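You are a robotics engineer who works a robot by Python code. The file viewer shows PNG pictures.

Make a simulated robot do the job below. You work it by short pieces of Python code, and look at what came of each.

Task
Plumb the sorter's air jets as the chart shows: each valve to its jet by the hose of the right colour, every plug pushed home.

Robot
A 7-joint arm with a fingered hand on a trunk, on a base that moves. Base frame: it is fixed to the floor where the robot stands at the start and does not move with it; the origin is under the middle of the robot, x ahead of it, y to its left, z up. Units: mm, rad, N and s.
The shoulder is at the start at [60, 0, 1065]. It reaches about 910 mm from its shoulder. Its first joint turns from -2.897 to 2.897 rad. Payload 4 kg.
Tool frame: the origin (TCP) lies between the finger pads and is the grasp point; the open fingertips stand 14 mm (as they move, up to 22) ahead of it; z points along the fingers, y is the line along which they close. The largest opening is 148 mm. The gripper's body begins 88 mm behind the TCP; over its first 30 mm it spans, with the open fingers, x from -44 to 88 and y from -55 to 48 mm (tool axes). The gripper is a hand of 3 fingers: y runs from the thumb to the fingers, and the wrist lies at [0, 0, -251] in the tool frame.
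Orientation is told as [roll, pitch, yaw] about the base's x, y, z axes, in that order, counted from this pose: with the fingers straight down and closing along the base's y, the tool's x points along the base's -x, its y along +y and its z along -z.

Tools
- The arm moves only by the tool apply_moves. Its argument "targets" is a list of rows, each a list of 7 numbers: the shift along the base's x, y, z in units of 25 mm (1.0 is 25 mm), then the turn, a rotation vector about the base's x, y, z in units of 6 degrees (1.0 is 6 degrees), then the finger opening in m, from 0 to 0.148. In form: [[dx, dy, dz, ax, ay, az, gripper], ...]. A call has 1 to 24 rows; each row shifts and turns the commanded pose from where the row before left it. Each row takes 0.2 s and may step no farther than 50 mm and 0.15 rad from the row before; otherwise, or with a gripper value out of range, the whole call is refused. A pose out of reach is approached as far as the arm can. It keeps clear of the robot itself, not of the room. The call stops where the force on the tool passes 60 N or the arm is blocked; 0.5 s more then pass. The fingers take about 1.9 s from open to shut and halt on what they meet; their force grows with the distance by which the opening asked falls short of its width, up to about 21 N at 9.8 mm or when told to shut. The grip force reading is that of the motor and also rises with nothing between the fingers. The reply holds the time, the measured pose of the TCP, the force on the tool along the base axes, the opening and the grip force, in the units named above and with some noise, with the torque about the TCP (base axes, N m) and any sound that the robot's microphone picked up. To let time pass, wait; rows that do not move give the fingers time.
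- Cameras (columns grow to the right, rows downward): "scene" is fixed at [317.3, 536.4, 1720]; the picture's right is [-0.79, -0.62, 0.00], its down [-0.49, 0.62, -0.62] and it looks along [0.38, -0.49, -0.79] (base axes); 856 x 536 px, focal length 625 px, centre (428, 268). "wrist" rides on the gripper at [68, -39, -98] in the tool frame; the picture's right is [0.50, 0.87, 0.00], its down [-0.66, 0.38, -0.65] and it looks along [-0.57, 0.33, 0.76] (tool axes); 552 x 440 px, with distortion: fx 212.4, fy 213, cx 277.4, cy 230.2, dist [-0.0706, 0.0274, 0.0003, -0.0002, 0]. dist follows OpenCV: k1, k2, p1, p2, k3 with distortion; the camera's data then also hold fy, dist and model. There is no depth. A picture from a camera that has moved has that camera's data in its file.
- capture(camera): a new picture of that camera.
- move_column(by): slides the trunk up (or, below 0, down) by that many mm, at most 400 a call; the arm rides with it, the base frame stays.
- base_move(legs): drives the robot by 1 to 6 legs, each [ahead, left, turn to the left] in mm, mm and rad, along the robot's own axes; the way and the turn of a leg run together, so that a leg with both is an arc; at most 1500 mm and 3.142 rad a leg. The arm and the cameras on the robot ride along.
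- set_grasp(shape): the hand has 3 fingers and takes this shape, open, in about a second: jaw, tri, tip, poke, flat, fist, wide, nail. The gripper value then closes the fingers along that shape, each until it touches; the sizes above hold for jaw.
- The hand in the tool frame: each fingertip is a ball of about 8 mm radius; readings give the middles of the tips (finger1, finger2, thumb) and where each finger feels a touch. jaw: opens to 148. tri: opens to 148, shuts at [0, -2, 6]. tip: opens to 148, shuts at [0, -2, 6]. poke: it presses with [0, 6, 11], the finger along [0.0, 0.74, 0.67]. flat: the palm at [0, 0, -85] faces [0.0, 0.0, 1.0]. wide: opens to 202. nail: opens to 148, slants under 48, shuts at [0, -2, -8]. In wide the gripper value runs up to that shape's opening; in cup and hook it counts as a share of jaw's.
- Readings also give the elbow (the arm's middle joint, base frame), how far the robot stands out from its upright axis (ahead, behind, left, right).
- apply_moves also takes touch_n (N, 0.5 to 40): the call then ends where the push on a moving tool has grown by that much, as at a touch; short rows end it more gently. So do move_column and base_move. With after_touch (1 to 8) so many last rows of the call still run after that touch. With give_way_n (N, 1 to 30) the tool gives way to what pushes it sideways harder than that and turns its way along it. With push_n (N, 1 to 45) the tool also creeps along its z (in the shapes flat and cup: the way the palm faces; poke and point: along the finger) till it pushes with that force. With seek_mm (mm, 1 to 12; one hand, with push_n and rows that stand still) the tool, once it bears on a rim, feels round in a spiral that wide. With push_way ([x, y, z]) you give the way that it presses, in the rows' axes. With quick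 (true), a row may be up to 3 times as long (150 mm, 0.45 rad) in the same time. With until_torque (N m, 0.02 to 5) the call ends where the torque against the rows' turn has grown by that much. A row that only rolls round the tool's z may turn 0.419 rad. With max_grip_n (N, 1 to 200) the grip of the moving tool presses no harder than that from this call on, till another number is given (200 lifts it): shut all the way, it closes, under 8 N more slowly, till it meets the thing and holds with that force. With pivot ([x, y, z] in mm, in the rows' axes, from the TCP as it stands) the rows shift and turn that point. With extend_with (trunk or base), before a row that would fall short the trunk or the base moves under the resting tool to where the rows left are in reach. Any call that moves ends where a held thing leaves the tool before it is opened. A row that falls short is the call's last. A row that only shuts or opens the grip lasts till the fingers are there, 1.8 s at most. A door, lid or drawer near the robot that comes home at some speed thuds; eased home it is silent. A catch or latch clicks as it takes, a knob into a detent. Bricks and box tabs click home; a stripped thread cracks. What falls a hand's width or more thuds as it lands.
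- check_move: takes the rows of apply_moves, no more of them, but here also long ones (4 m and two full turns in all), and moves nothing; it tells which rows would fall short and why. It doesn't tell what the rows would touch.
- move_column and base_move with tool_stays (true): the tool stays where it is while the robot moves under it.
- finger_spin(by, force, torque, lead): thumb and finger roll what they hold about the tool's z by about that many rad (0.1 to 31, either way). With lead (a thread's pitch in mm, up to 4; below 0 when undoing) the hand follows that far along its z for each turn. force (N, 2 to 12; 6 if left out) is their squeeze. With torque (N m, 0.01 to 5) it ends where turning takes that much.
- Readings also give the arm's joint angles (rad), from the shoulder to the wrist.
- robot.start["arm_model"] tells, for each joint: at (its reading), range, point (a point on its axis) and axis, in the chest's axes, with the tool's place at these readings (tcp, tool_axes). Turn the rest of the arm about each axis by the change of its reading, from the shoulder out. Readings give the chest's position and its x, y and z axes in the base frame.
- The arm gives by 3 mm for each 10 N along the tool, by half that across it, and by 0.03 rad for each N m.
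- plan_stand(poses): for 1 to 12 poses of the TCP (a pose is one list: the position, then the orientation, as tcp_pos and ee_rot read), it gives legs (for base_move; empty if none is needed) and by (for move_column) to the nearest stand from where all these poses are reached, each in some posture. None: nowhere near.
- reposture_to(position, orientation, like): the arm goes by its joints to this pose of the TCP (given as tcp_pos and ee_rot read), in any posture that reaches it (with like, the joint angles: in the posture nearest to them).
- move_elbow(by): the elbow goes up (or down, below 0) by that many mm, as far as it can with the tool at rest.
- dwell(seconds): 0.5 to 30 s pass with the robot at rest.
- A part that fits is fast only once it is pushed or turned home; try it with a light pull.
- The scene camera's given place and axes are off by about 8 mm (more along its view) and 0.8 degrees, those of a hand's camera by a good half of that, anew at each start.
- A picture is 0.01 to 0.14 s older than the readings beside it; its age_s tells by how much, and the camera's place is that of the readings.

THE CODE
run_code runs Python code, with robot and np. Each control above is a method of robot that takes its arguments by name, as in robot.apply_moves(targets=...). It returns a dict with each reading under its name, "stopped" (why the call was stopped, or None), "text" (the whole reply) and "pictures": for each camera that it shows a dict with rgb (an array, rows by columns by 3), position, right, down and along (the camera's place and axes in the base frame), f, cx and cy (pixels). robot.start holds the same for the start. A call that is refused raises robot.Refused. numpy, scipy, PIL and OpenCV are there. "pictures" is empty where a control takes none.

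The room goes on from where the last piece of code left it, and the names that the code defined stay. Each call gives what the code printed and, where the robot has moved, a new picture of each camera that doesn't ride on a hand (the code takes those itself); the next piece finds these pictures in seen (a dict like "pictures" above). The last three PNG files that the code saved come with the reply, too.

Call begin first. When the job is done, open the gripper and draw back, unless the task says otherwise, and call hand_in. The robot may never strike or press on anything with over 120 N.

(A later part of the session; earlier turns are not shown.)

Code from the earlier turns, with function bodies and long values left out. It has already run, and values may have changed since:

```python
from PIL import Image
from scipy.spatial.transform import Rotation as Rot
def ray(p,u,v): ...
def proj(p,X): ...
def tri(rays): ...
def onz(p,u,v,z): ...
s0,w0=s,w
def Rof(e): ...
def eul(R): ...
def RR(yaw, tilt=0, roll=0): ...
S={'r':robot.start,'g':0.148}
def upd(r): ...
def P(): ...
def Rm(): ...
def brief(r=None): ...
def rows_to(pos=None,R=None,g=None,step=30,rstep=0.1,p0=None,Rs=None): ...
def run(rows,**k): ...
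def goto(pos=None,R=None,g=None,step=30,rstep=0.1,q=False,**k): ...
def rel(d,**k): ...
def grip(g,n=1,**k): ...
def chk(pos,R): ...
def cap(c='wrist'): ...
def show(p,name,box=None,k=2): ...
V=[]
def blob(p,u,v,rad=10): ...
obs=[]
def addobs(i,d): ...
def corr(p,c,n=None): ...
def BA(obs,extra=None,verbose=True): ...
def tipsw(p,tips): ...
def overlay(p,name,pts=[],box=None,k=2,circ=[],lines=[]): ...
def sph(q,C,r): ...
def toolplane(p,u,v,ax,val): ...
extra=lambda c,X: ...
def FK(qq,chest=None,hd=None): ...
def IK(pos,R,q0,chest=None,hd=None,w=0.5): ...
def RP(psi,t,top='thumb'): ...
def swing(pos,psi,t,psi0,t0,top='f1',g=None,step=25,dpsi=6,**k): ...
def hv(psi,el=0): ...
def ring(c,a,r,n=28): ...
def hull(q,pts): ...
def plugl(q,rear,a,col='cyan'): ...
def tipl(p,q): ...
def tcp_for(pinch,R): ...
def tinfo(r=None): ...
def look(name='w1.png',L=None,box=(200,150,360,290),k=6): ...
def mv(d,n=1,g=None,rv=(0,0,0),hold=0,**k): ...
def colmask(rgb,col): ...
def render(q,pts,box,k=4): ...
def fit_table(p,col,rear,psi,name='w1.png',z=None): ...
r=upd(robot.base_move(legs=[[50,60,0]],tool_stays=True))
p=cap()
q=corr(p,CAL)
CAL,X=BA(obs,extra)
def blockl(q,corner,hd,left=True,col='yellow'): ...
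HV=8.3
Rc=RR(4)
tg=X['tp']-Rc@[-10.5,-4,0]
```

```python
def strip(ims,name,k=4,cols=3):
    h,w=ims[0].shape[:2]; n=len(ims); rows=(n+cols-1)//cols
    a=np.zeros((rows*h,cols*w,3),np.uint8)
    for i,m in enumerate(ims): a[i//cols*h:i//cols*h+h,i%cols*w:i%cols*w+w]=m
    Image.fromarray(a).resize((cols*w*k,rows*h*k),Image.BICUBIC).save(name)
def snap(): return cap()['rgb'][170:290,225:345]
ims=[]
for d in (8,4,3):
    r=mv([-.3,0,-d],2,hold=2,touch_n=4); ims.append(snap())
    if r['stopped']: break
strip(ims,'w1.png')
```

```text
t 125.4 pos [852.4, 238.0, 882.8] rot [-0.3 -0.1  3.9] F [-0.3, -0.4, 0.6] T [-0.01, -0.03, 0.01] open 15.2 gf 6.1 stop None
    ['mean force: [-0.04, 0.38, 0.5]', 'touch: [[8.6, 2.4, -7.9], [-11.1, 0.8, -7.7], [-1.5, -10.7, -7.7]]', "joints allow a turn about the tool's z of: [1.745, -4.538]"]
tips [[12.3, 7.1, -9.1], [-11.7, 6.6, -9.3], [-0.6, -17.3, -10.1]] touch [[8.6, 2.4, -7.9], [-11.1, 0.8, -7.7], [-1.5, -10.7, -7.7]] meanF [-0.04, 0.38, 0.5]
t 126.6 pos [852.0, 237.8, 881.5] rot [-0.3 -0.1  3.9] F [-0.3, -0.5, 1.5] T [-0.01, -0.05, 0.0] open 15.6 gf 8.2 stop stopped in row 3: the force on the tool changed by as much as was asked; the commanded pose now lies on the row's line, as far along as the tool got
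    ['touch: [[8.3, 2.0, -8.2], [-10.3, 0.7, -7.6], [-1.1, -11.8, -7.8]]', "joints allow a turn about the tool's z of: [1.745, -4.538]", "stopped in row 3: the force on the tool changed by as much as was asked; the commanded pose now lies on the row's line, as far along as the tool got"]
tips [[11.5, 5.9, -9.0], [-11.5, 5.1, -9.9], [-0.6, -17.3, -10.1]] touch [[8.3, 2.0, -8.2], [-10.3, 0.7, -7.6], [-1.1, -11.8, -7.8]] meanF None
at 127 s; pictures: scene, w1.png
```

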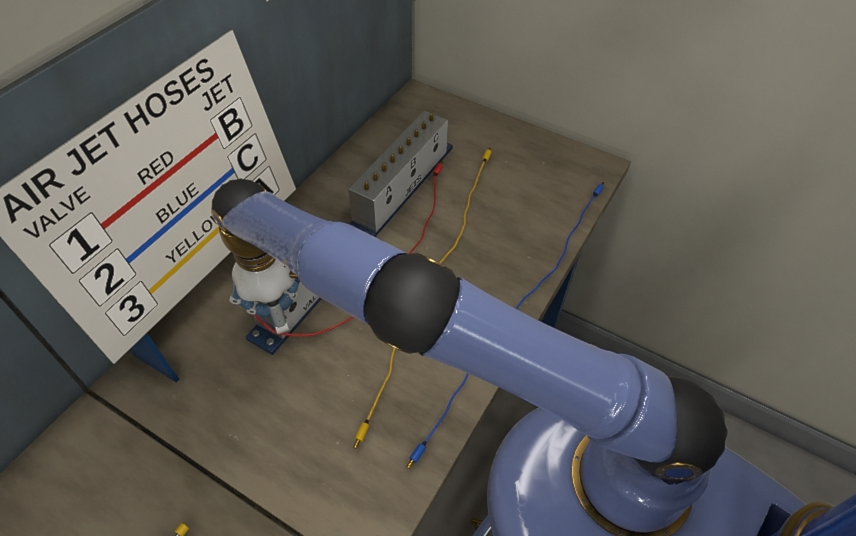

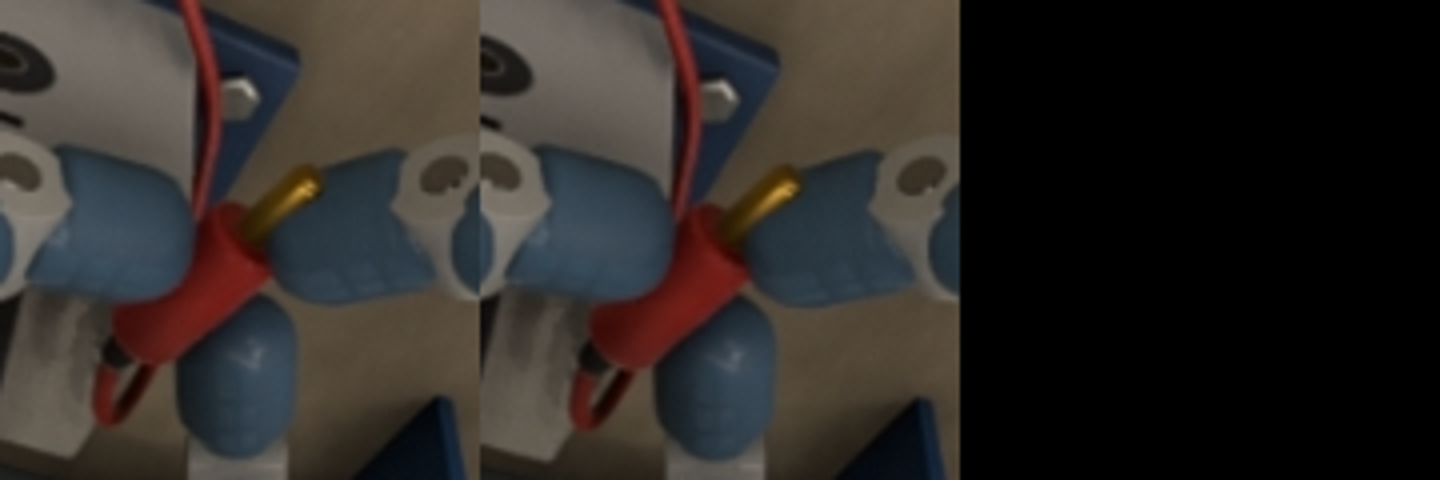

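```python
r=run([[0,0,0,0,0,0,0.]]*3,max_grip_n=4);brief();tinfo()
ims=[]
for d in (2,2,2):
    r=mv([0,0,-d],2,hold=3,touch_n=5); ims.append(snap())
    if r['stopped']: break
strip(ims,'w1.png')
look('w2.png',L=lambda q:blockl(q,X['tp'],HV),box=(130,110,400,330),k=4);
```

```text
t 127.2 pos [852.0, 237.7, 881.7] rot [-0.3 -0.1  3.9] F [-0.5, -1.1, 3.7] T [-0.03, -0.02, 0.0] open 15.5 gf 4.5 stop None
    ['mean force: [-0.49, 0.17, 2.51]', 'touch: [[8.9, 1.7, -7.9], [-11.7, 1.7, -8.3], [-1.9, -12.1, -7.6]]', "joints allow a turn about the tool's z of: [1.745, -4.538]"]
tips [[11.5, 6.9, -8.6], [-11.7, 7.1, -8.9], [-0.1, -15.6, -7.6]] touch [[8.9, 1.7, -7.9], [-11.7, 1.7, -8.3], [-1.9, -12.1, -7.6]] meanF [-0.49, 0.17, 2.51]
t 128.4 pos [852.3, 238.0, 881.0] rot [-0.3 -0.1  3.9] F [-1.6, -0.4, 5.3] T [-0.03, -0.09, 0.02] open 16.0 gf 4.3 stop None
    ['mean force: [-1.49, -1.18, 5.16]', 'touch: [[9.1, 1.7, -7.9], [-10.9, 0.6, -7.7], [-1.3, -11.4, -7.5]]', "joints allow a turn about the tool's z of: [1.745, -4.538]"]
tips [[11.5, 6.9, -8.6], [-11.7, 7.1, -8.9], [-0.2, -16.5, -9.3]] touch [[9.1, 1.7, -7.9], [-10.9, 0.6, -7.7], [-1.3, -11.4, -7.5]] meanF [-1.49, -1.18, 5.16]
t 129.6 pos [854.2, 238.8, 880.3] rot [-0.3 -0.2  4. ] F [-2.0, -1.4, 6.2] T [-0.06, -0.07, 0.0] open 16.7 gf 4.2 stop None
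    ['mean force: [-2.15, -0.83, 6.82]', 'touch: [[8.8, 3.2, -7.8], [-10.6, 1.5, -8.8], [-0.8, -11.2, -8.9]]', "joints allow a turn about the tool's z of: [1.745, -4.538]"]
tips [[11.5, 6.9, -8.6], [-12.1, 6.5, -10.3], [-0.2, -16.5, -9.3]] touch [[8.8, 3.2, -7.8], [-10.6, 1.5, -8.8], [-0.8, -11.2, -8.9]] meanF [-2.15, -0.83, 6.82]
t 130.8 pos [853.3, 238.2, 876.5] rot [-0.3  0.   4.1] F [-2.0, 0.5, 3.0] T [-0.05, -0.04, -0.01] open 16.2 gf 3.8 stop None
    ['mean force: [-2.86, 0.44, 3.94]', 'touch: [[10.0, 3.1, -9.1], [-10.9, 0.8, -11.0], [-0.5, -10.7, -9.8]]', "joints allow a turn about the tool's z of: [1.745, -4.538]"]
tips [[11.5, 6.9, -8.6], [-12.9, 6.9, -8.7], [0.6, -16.0, -8.6]] touch [[10.0, 3.1, -9.1], [-10.9, 0.8, -11.0], [-0.5, -10.7, -9.8]] meanF [-2.86, 0.44, 3.94]
at 131 s; pictures: scene, w1.png, w2.png
```

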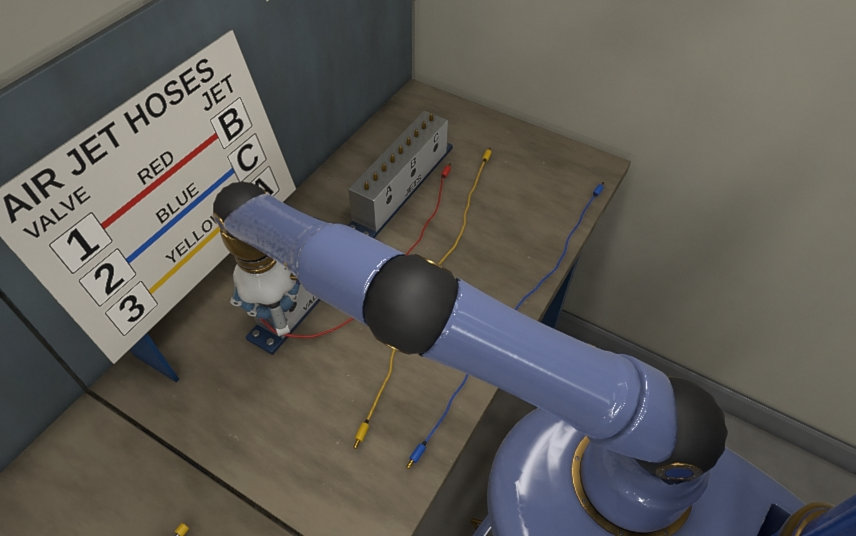

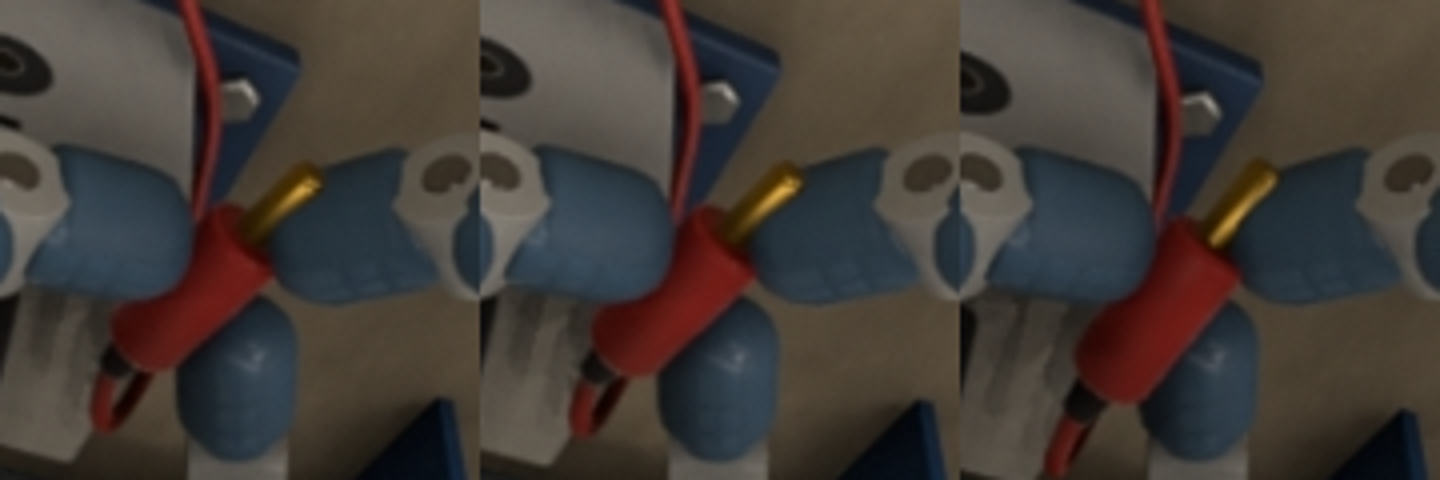

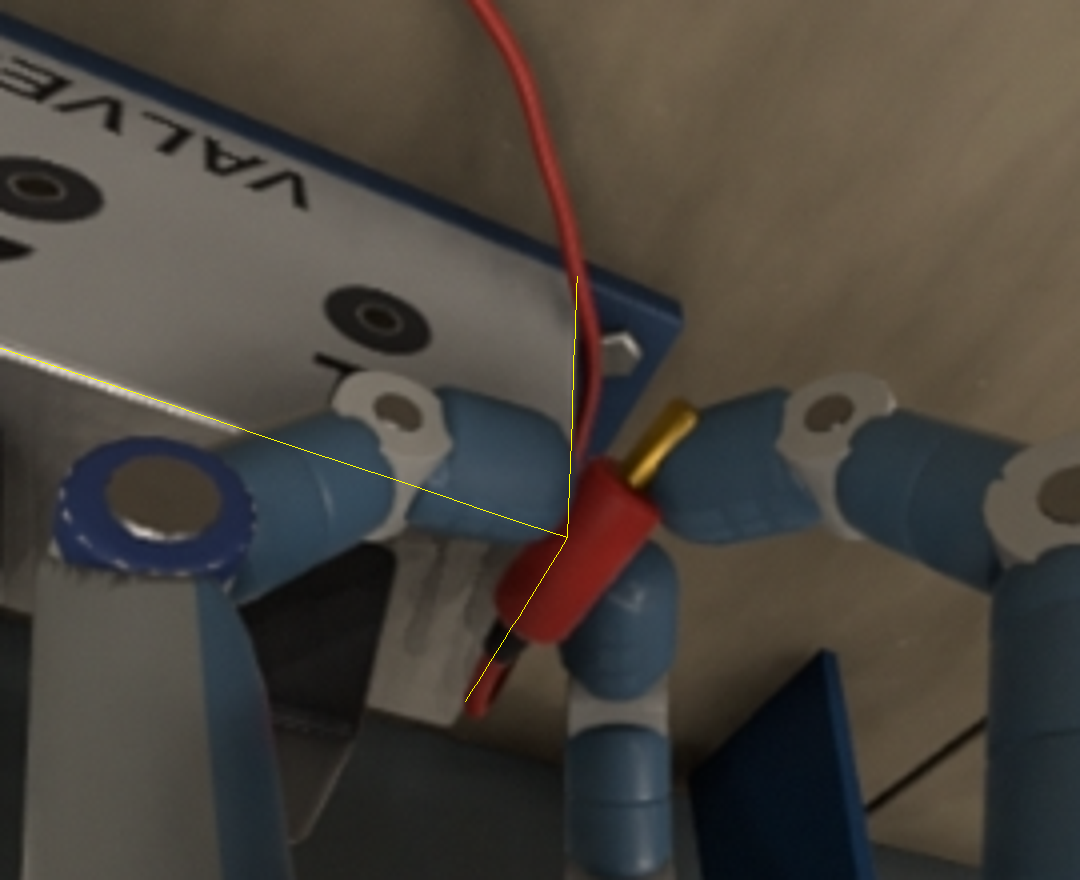

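```python
ims=[]
for d in (2,2,2):
    r=mv([-.5,0,-d],2,hold=3,touch_n=5); ims.append(snap())
    if r['stopped']: break
strip(ims,'w1.png')
look('w2.png',L=lambda q:blockl(q,X['tp'],HV),box=(130,110,400,330),k=4);
```

```text
t 132.3 pos [852.1, 238.0, 874.6] rot [-0.2  0.   3.8] F [-2.0, -1.1, 0.9] T [0.02, -0.02, 0.0] open 16.0 gf 4.1 stop None
    ['mean force: [-1.51, -0.74, 1.7]', 'touch: [[9.1, 2.4, -10.3], [-10.2, 1.1, -12.2], [-0.7, -10.9, -9.6]]', "joints allow a turn about the tool's z of: [1.745, -4.538]"]
tips [[11.5, 6.9, -8.6], [-12.5, 6.8, -9.2], [0.6, -16.0, -8.6]] touch [[9.1, 2.4, -10.3], [-10.2, 1.1, -12.2], [-0.7, -10.9, -9.6]] meanF [-1.51, -0.74, 1.7]
t 134.0 pos [851.9, 238.6, 871.3] rot [-0.2  0.1  4. ] F [-0.3, 0.5, 0.8] T [0.0, 0.0, -0.03] open 14.2 gf 2.9 stop None
    ['mean force: [-0.7, -0.13, 0.47]', 'touch: [[9.4, 2.3, -9.9], [-8.8, 0.8, -12.3], [1.4, -9.7, -9.5]]', "joints allow a turn about the tool's z of: [1.745, -4.538]"]
tips [[11.5, 6.9, -8.6], [-12.0, 6.5, -8.7], [-0.1, -16.5, -7.6]] touch [[9.4, 2.3, -9.9], [-8.8, 0.8, -12.3], [1.4, -9.7, -9.5]] meanF [-0.7, -0.13, 0.47]
t 135.2 pos [851.9, 238.0, 869.5] rot [-0.2  0.1  4. ] F [-0.5, -0.1, 0.4] T [0.0, 0.03, 0.02] open 13.6 gf 2.5 stop None
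    ['mean force: [-0.83, -0.14, -0.47]', 'touch: [[7.6, 2.0, -10.6], [-7.8, 1.2, -13.3], [1.3, -8.6, -10.8]]', "joints allow a turn about the tool's z of: [1.745, -4.538]"]
tips [[11.5, 6.9, -8.6], [-11.8, 5.7, -9.4], [0.3, -15.6, -8.7]] touch [[7.6, 2.0, -10.6], [-7.8, 1.2, -13.3], [1.3, -8.6, -10.8]] meanF [-0.83, -0.14, -0.47]
at 135 s; pictures: scene, w1.png, w2.png
```

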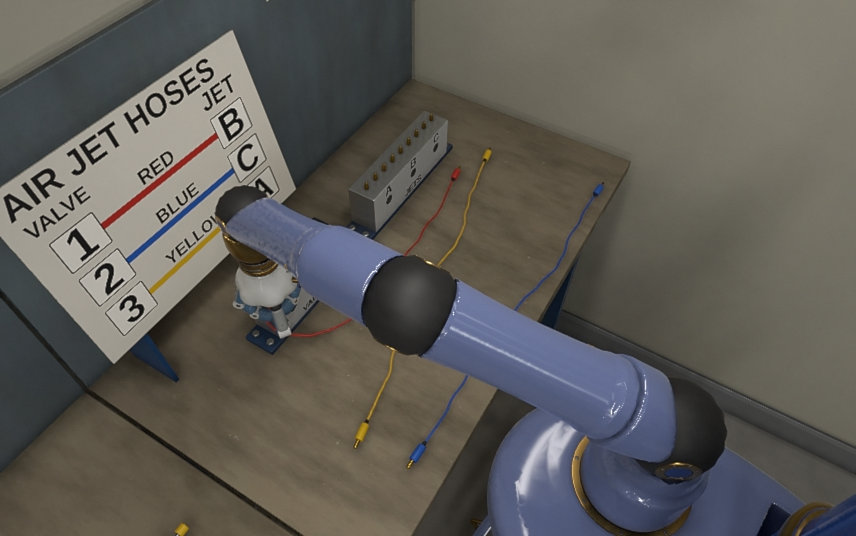

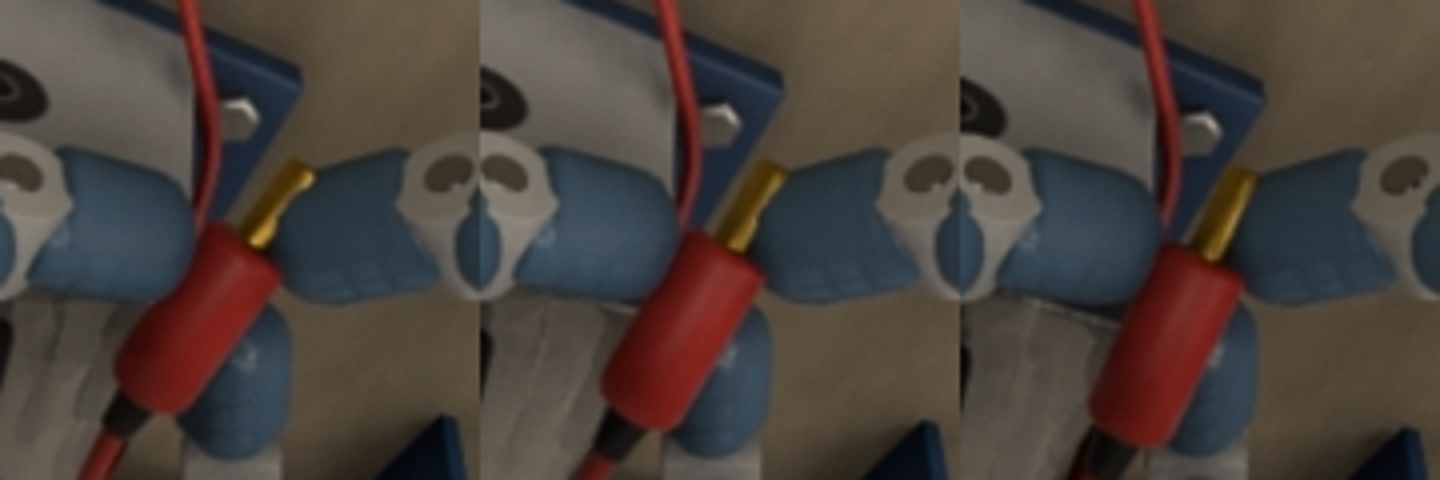

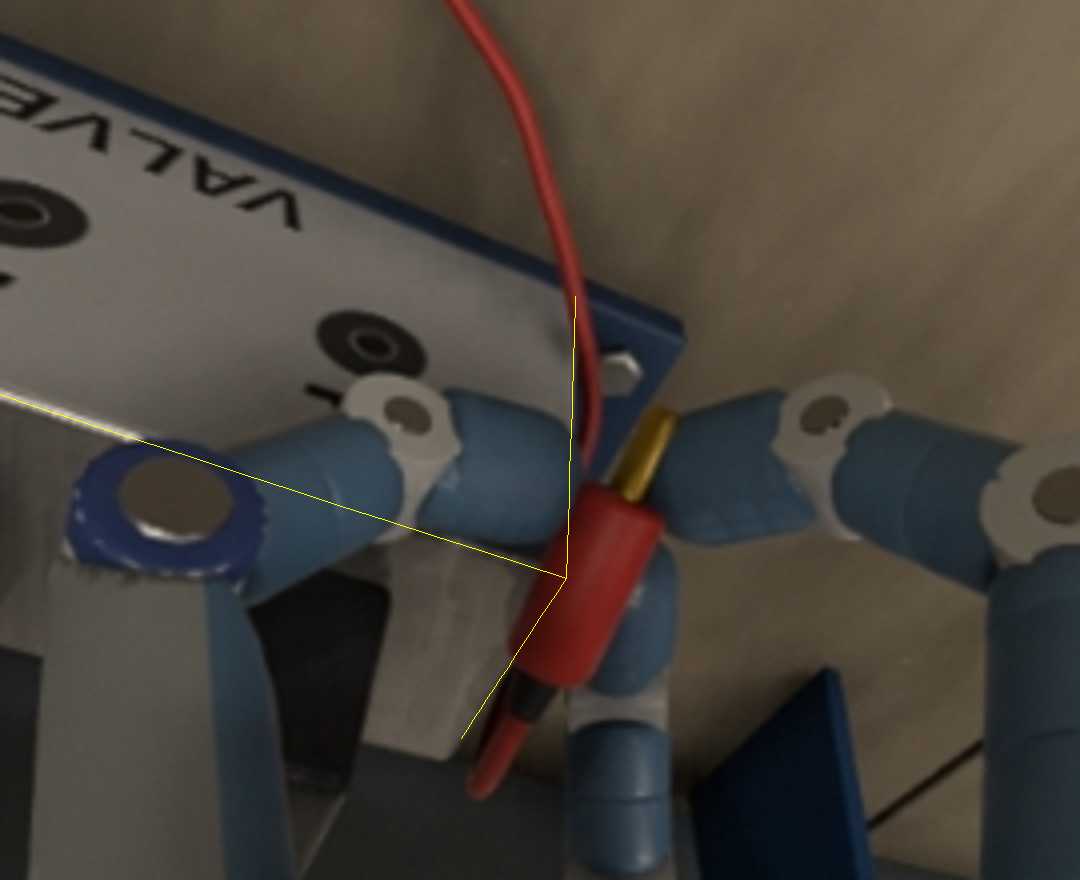

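```python
def toolcam(p):
    q=corr(p,CAL); t=dict(q); R=p['R']
    t['position']=(q['position']-p['tcp'])@R
    for k in('right','down','along'): t[k]=q[k]@R
    return t
TC=[toolcam(v) for v in V]
TCAM=dict(TC[0]); 
for k in('position','right','down','along'): TCAM[k]=np.mean([t[k] for t in TC],0)
print(TCAM['position'],np.std([t['position'] for t in TC],0))
p0=cap()
r=upd(robot.dwell(seconds=6));brief();tinfo()
p=cap()
strip([p0['rgb'][190:320,225:345],p['rgb'][190:320,225:345]],'w1.png',k=6,cols=2)
```

```text
[ 75.44 -46.86 -98.54] [0.86 0.59 0.91]
t 141.2 pos [852.0, 238.0, 869.4] rot [-0.2  0.1  4. ] F [0.9, -0.2, 0.2] T [0.01, 0.01, 0.0] open 14.2 gf 3.0 stop None
    ['mean force: [-0.54, 0.01, 0.17]', 'touch: [[8.8, 3.2, -10.5], [-8.1, 0.9, -13.3], [1.1, -8.8, -11.4]]']
tips [[11.5, 6.9, -8.6], [-11.1, 5.4, -9.9], [0.3, -15.6, -8.7]] touch [[8.8, 3.2, -10.5], [-8.1, 0.9, -13.3], [1.1, -8.8, -11.4]] meanF [-0.54, 0.01, 0.17]
at 141 s; pictures: scene, w1.png
```

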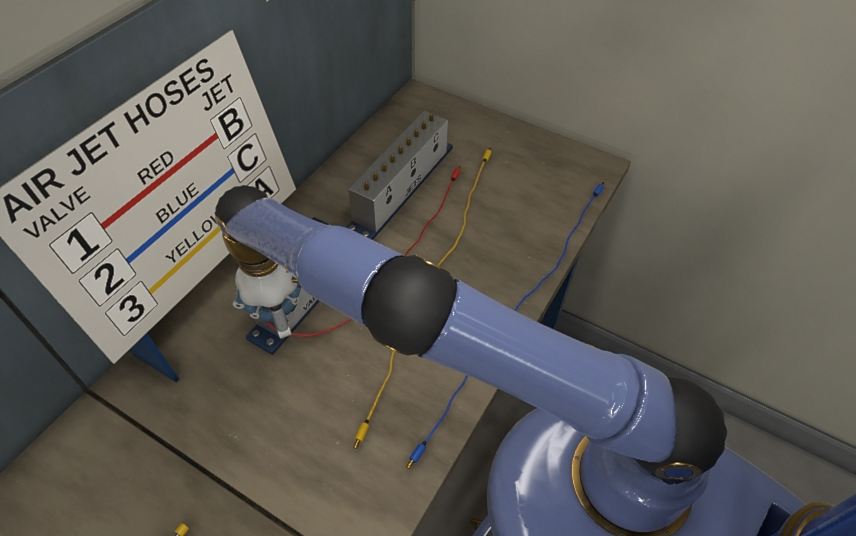

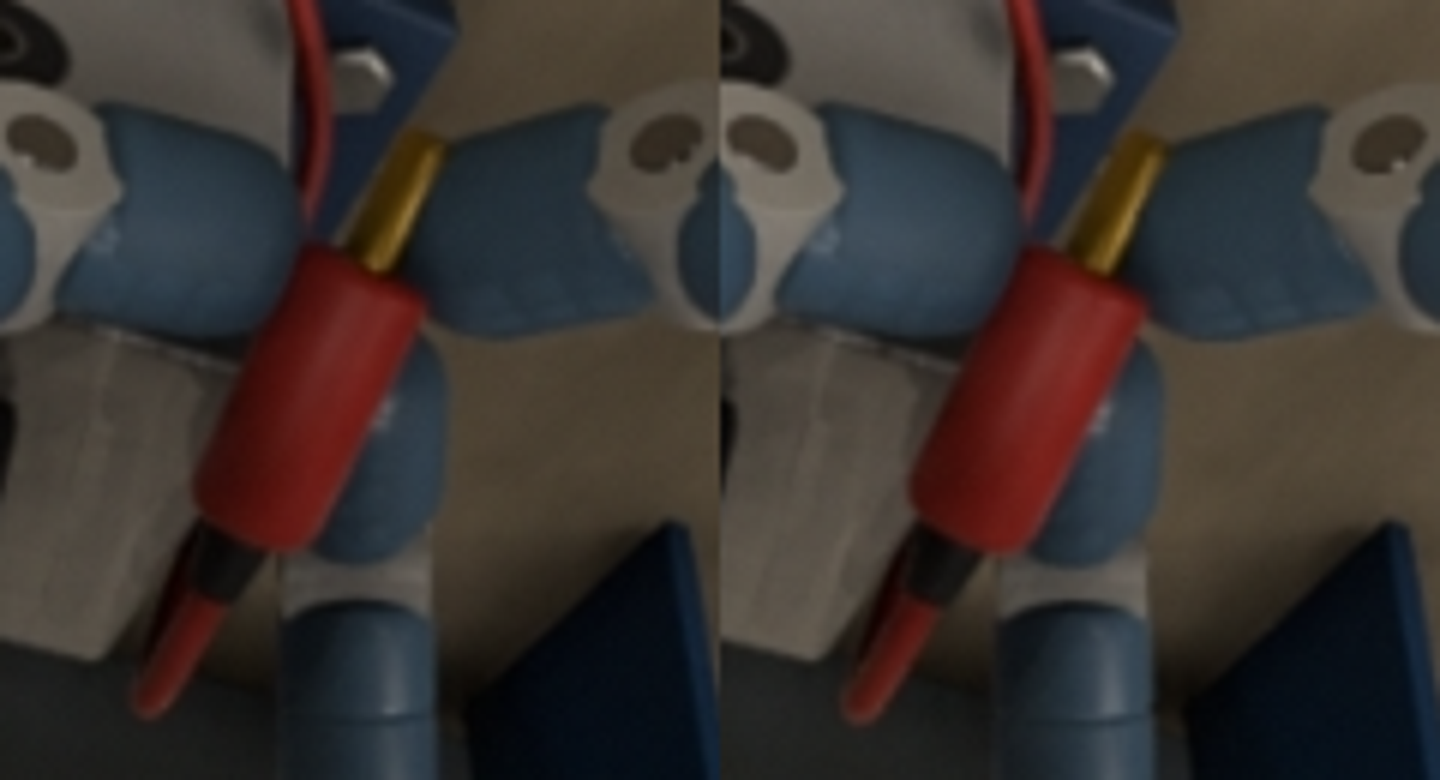

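```python
def snap(): return cap()['rgb'][190:330,225:345]
ims=[]
for d in (3,3,3):
    r=mv([.4,0,-d],2,hold=3,touch_n=5); ims.append(snap())
    if r['stopped']: break
strip(ims,'w1.png')
look('w2.png',L=lambda q:blockl(q,X['tp'],HV),box=(130,130,400,380),k=4);
```

```text
t 142.4 pos [853.6, 238.2, 865.7] rot [-0.2  0.1  4. ] F [-1.3, 0.5, 0.5] T [0.0, -0.03, -0.01] open 13.7 gf 2.5 stop None
    ['mean force: [-0.44, -0.58, 0.06]', 'touch: [[8.9, 2.3, -11.0], -, [1.9, -9.0, -10.5]]', "joints allow a turn about the tool's z of: [1.745, -4.538]"]
tips [[11.5, 6.9, -8.6], [-10.2, 4.6, -9.9], [0.3, -15.6, -8.7]] touch [[8.9, 2.3, -11.0], None, [1.9, -9.0, -10.5]] meanF [-0.44, -0.58, 0.06]
t 143.6 pos [852.3, 238.0, 863.1] rot [-0.2  0.1  4. ] F [-0.1, -0.2, 0.3] T [-0.01, -0.04, 0.02] open 11.9 gf 2.8 stop None
    ['mean force: [-0.22, -0.15, 0.29]', 'touch: [[7.9, 1.7, -10.7], -, [3.2, -9.6, -10.7]]', "joints allow a turn about the tool's z of: [1.745, -4.538]"]
tips [[10.6, 6.2, -8.9], [-9.1, 4.8, -10.2], [0.3, -13.3, -9.4]] touch [[7.9, 1.7, -10.7], None, [3.2, -9.6, -10.7]] meanF [-0.22, -0.15, 0.29]
t 144.8 pos [854.8, 238.8, 860.4] rot [-0.2  0.1  4. ] F [0.0, -0.2, 0.4] T [0.0, -0.02, 0.02] open 0.0 gf 0.0 stop stopped in row 4: the held thing left the tool; the commanded pose is now the measured one
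    ['mean force: [0.01, -0.43, 0.67]', "joints allow a turn about the tool's z of: [1.745, -4.538]", 'stopped in row 4: the held thing left the tool; the commanded pose is now the measured one']
tips [[7.7, 4.0, -6.7], [-7.4, 5.5, -7.9], [-0.4, -8.1, -7.9]] touch None meanF [0.01, -0.43, 0.67]
at 145 s; pictures: scene, w1.png, w2.png
```

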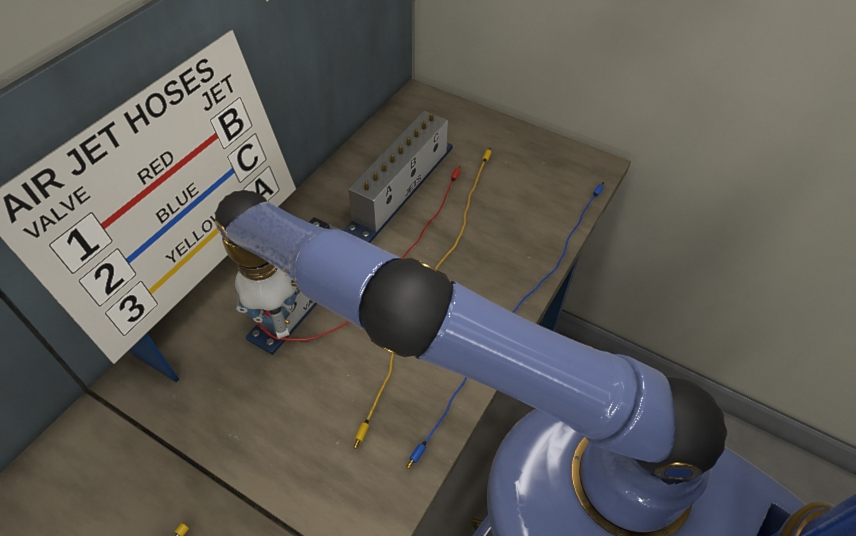

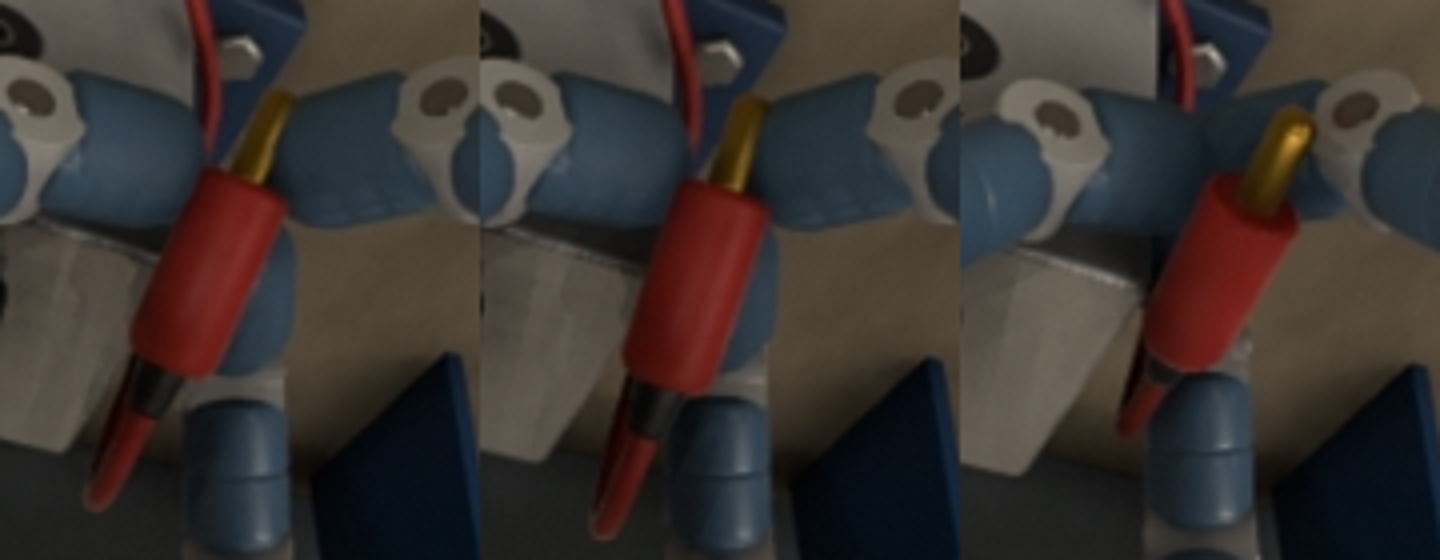

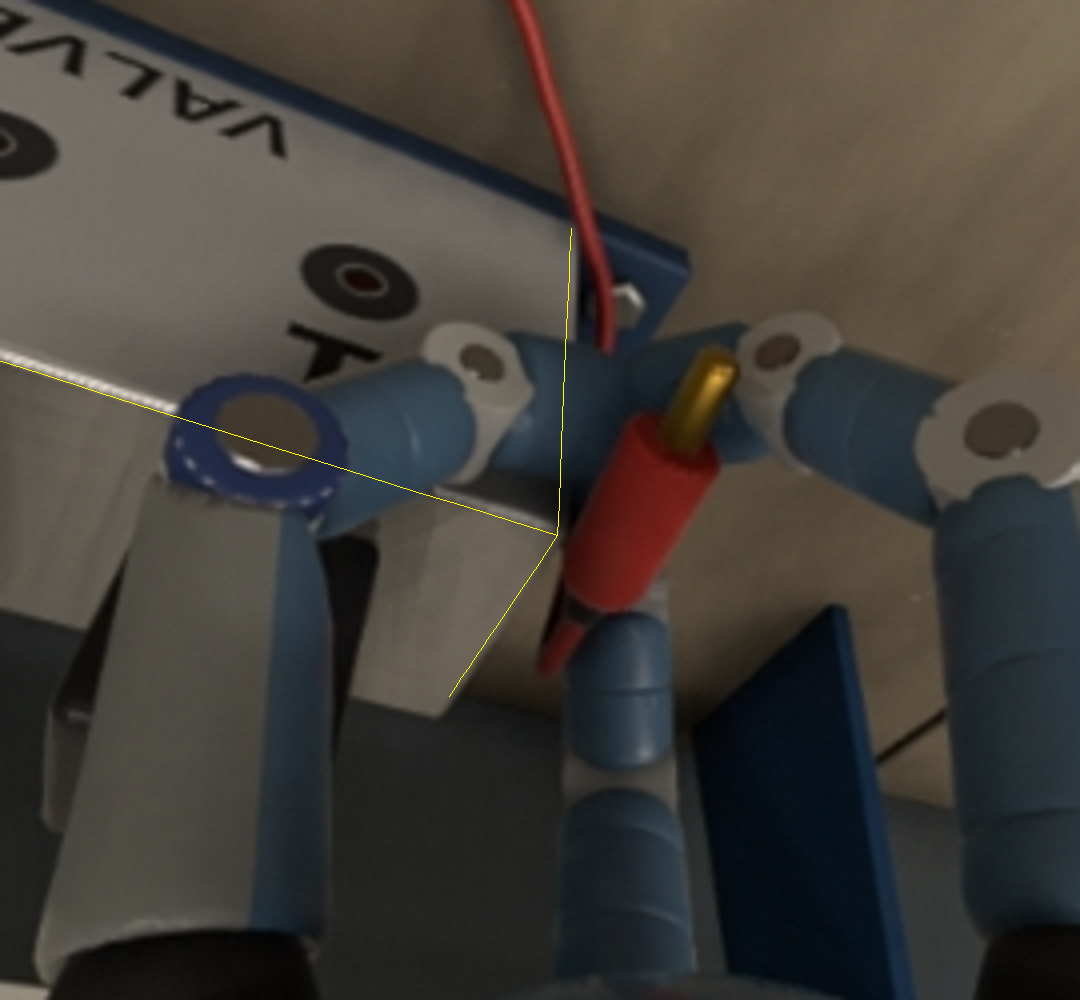

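```python
ims=[]
mv([-14,8,-4],6); ims.append(snap())
mv([-25,10,-30],10); ims.append(snap())
mv([-30,10,-25],10); ims.append(snap())
strip(ims,'w1.png')
look('w2.png',box=(0,0,552,440),k=2);
```

```text
t 147.1 pos [841.0, 246.5, 855.9] rot [-0.2  0.1  4. ] F [-0.7, 0.4, -0.3] T [-0.03, 0.02, 0.03] open 0.0 gf 4.1 stop None
    ["joints allow a turn about the tool's z of: [1.745, -4.538]"]
tips [[6.4, 3.7, -4.4], [-5.0, 2.1, -5.3], [0.0, -5.1, -5.8]] touch None meanF None
t 150.4 pos [814.0, 256.5, 827.1] rot [-0.2  0.1  4. ] F [-0.1, -0.2, 0.0] T [0.02, 0.0, 0.04] open 0.0 gf 3.9 stop None
    ["joints allow a turn about the tool's z of: [1.92, -4.538]"]
tips [[6.4, 3.7, -4.4], [-5.0, 2.1, -5.3], [0.0, -5.1, -5.8]] touch None meanF None
t 152.6 pos [784.1, 267.3, 801.8] rot [-0.2 -0.1  4. ] F [0.5, -0.4, -0.6] T [0.01, -0.04, 0.0] open 0.0 gf 4.1 stop None
    ["joints allow a turn about the tool's z of: [1.92, -4.538]"]
tips [[6.4, 3.7, -4.4], [-5.0, 2.1, -5.3], [0.0, -5.1, -5.8]] touch None meanF None
at 153 s; pictures: scene, w1.png, w2.png
```

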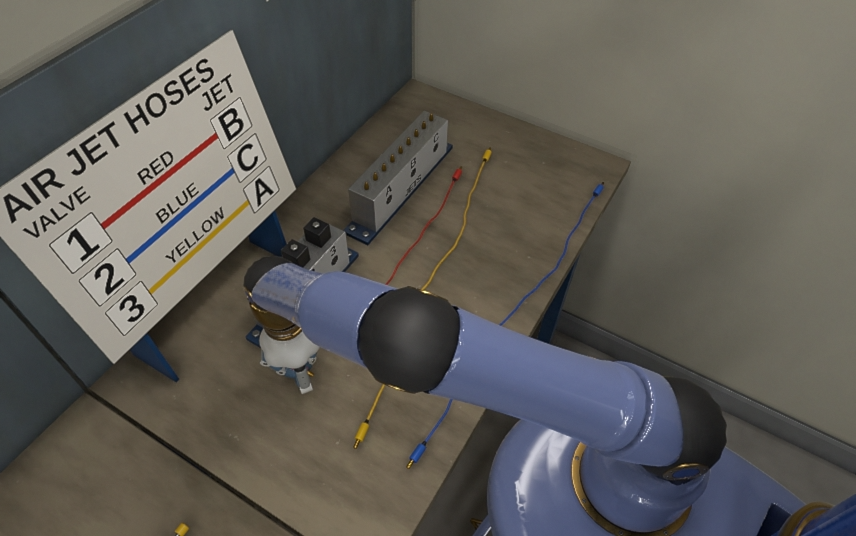

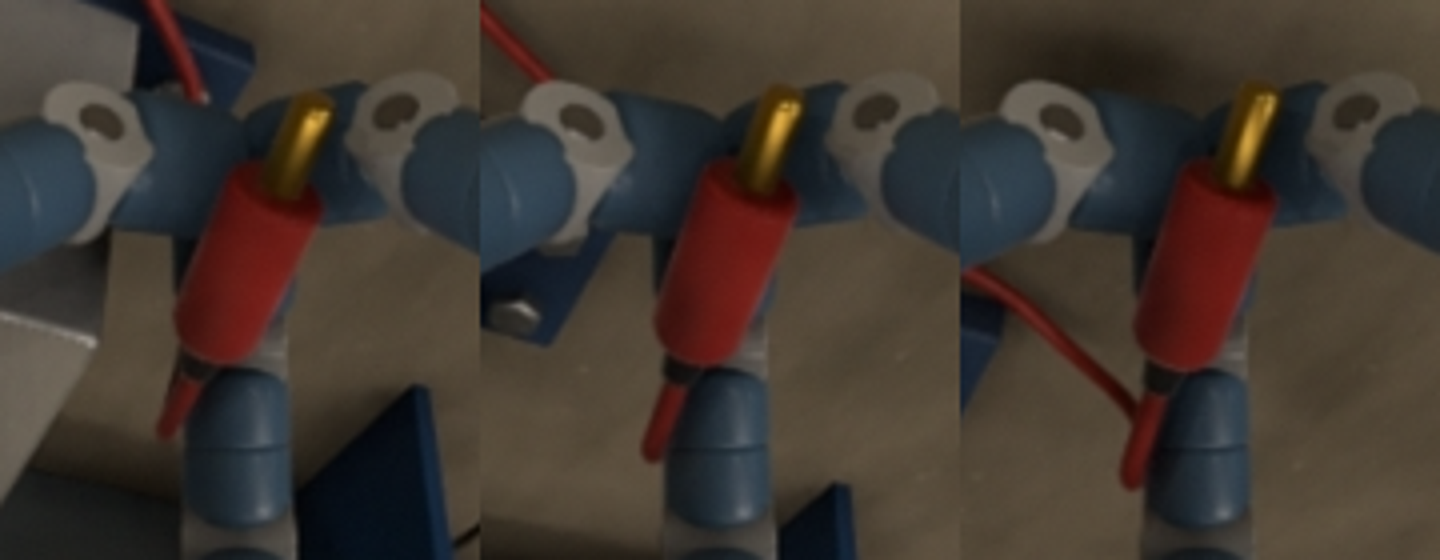

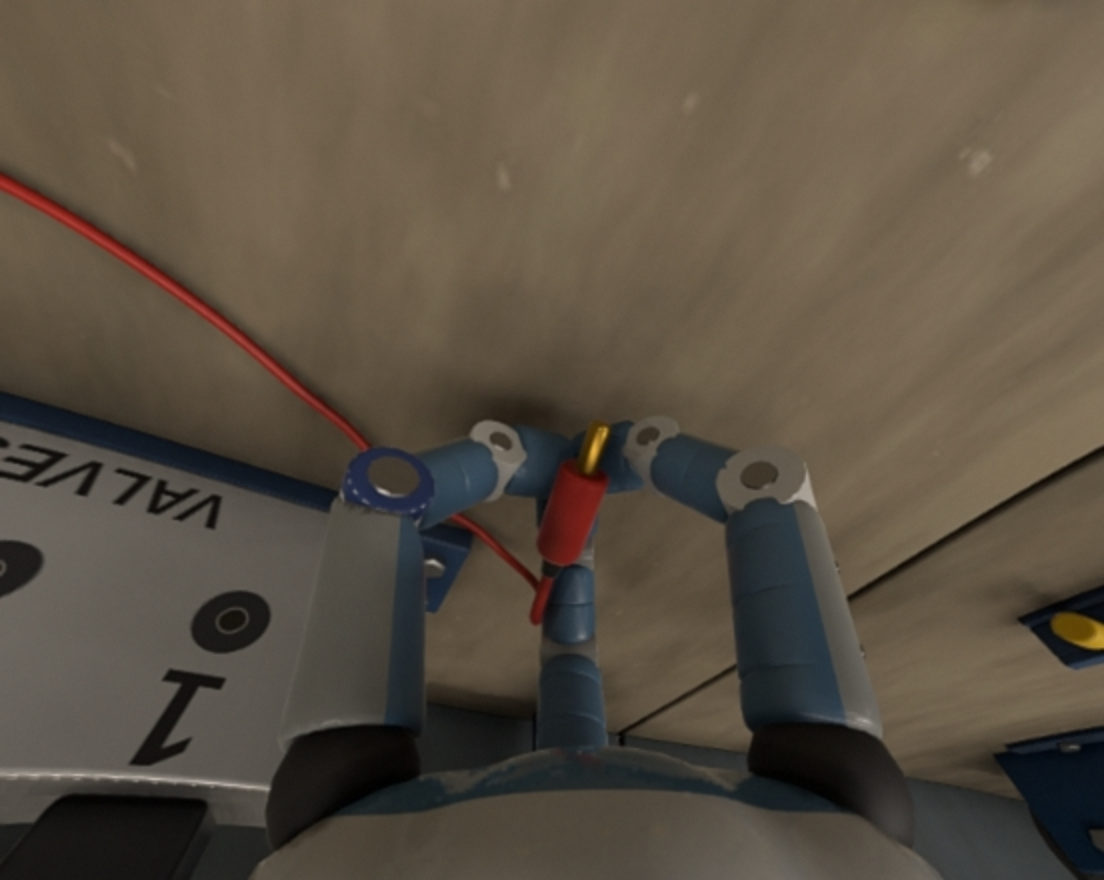

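```python
goto([765,290,790],RR(-25),step=5,rstep=.04)
mv([0,0,-9],5,touch_n=2)
r=run([[0,0,0,0,0,0,.012],[0,0,0,0,0,0,.022],[0,0,0,0,0,0,.034],[0,0,0,0,0,0,.046]]);brief()
look('w2.png',box=(130,130,400,380),k=3)
mv([0,0,40],4)
look('w1.png',box=(0,0,552,440),k=2);
```

```text
t 155.9 pos [765.1, 289.4, 789.7] rot [ -0.1  -0.1 -25. ] F [0.0, 1.1, -0.2] T [0.0, 0.0, 0.01] open 0.0 gf 4.1 stop None
    ["joints allow a turn about the tool's z of: [1.396, -5.061]"]
t 157.8 pos [765.8, 289.1, 782.3] rot [ -0.1   0.  -24.9] F [-0.4, 0.6, 1.0] T [-0.02, -0.05, 0.03] open 0.0 gf 3.7 stop stopped in row 5: the force on the tool changed by as much as was asked; the commanded pose now lies on the row's line, as far along as the tool got
    ["joints allow a turn about the tool's z of: [1.396, -5.061]", "stopped in row 5: the force on the tool changed by as much as was asked; the commanded pose now lies on the row's line, as far along as the tool got"]
tips [[6.4, 3.7, -4.4], [-5.0, 2.1, -5.3], [0.0, -5.1, -5.8]] touch None meanF None
t 160.2 pos [765.9, 289.0, 782.1] rot [ -0.1   0.  -24.9] F [0.1, 0.7, 0.5] T [0.01, -0.01, 0.01] open 47.8 gf 0.1 stop None
    ['mean force: [-0.26, 0.09, 0.34]', "joints allow a turn about the tool's z of: [1.396, -5.061]"]
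t 161.5 pos [765.1, 288.7, 821.1] rot [ -0.1   0.1 -24.9] F [0.8, 0.1, -0.1] T [0.02, 0.0, 0.0] open 47.8 gf 0.1 stop None
    ["joints allow a turn about the tool's z of: [1.396, -5.061]"]
tips [[26.8, 14.1, -8.6], [-26.6, 14.4, -7.5], [0.4, -31.4, -7.7]] touch None meanF None
at 162 s; pictures: scene, w2.png, w1.png
```

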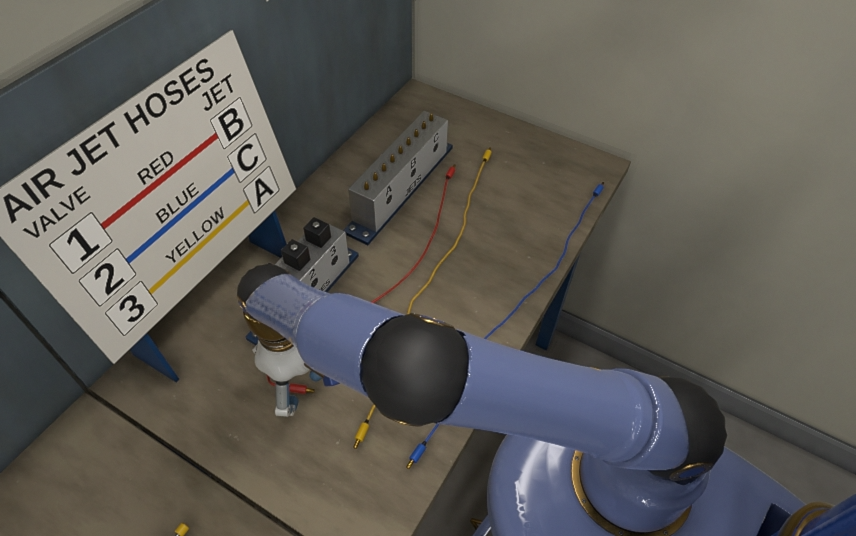

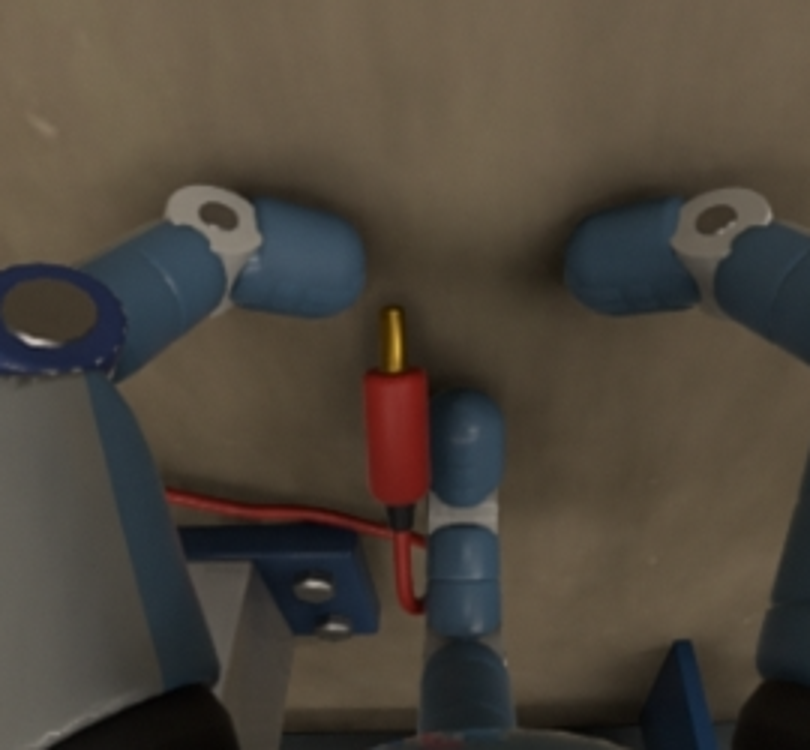

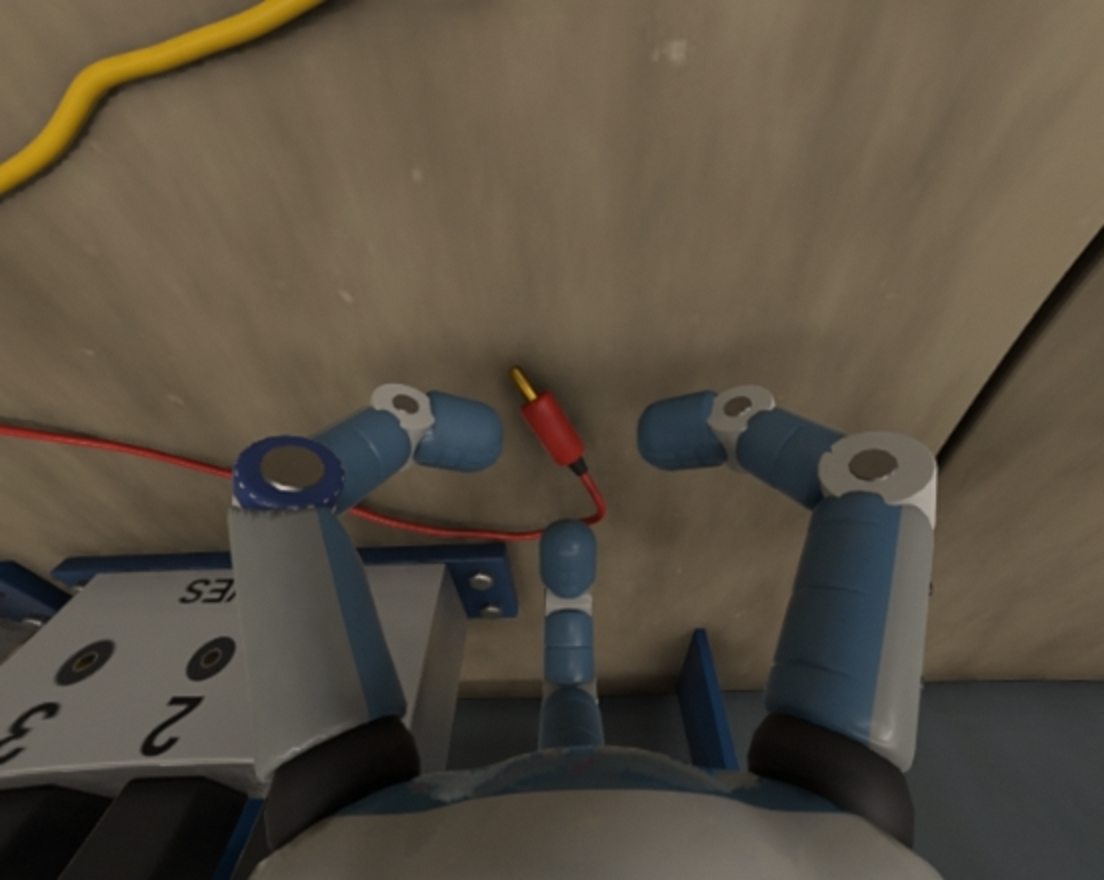

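```python
p=cap(); q=corr(p,CAL)
a=onz(q,570/2,457/2,787); b=onz(q,516/2,370/2,787); print(a,b)
rear,psi=fit_table(p,'red',a,np.degrees(np.arctan2(*(b-a)[1::-1])))
goto([770,260,860],RR(-25),g=0.1)
# camera's axis level-ish onto port 1
Rv=RR(HV-30); Rv=Rot.from_rotvec(np.radians(-25)*hv(HV+90)).as_matrix()@Rv
tg=X['v1']-100*hv(HV)+[0,0,0]; chk(tg,Rv)
goto(tg,Rv,g=0.06,step=15,rstep=.07); print(S['r']['joint angles'])
p=cap();V.append(p);q=corr(p,CAL); show(p,'w2.png')
c=proj(q,X['v1']).astype(int); print(c,np.linalg.norm(q['position']-X['v1']))
show(p,'w3.png',(c[0]-25,c[1]-25,c[0]+25,c[1]+25),16)
```

```text
[789.88 293.61 787.  ] [751.4  270.59 787.  ]
rear [788.12 293.41 786.9 ] psi -147.0 score 615
t 162.4 pos [768.8, 257.0, 859.0] rot [  0.    0.1 -24.9] F [1.0, -0.1, -0.1] T [0.0, 0.05, 0.0] open 98.0 gf 0.1 stop None
    ["joints allow a turn about the tool's z of: [1.396, -5.061]"]
every row is in reach
fingertips at the last pose, as now bent (base frame): [[742.0, 229.0, 824.0], [824.0, 192.0, 859.0], [755.0, 133.0, 823.0]]
t 164.3 pos [770.2, 183.9, 840.7] rot [ 13.2 -21.6 -24.6] F [-0.2, 0.1, -0.3] T [0.02, 0.0, 0.0] open 60.0 gf 0.1 stop None
    ["joints allow a turn about the tool's z of: [2.269, -4.712]"]
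[-0.487, 0.574, -0.429, 2.117, -1.768, -0.218, 0.81]
[279 269] 226.70765684225375
at 164 s; pictures: scene, w1.png, w2.png, w3.png
```

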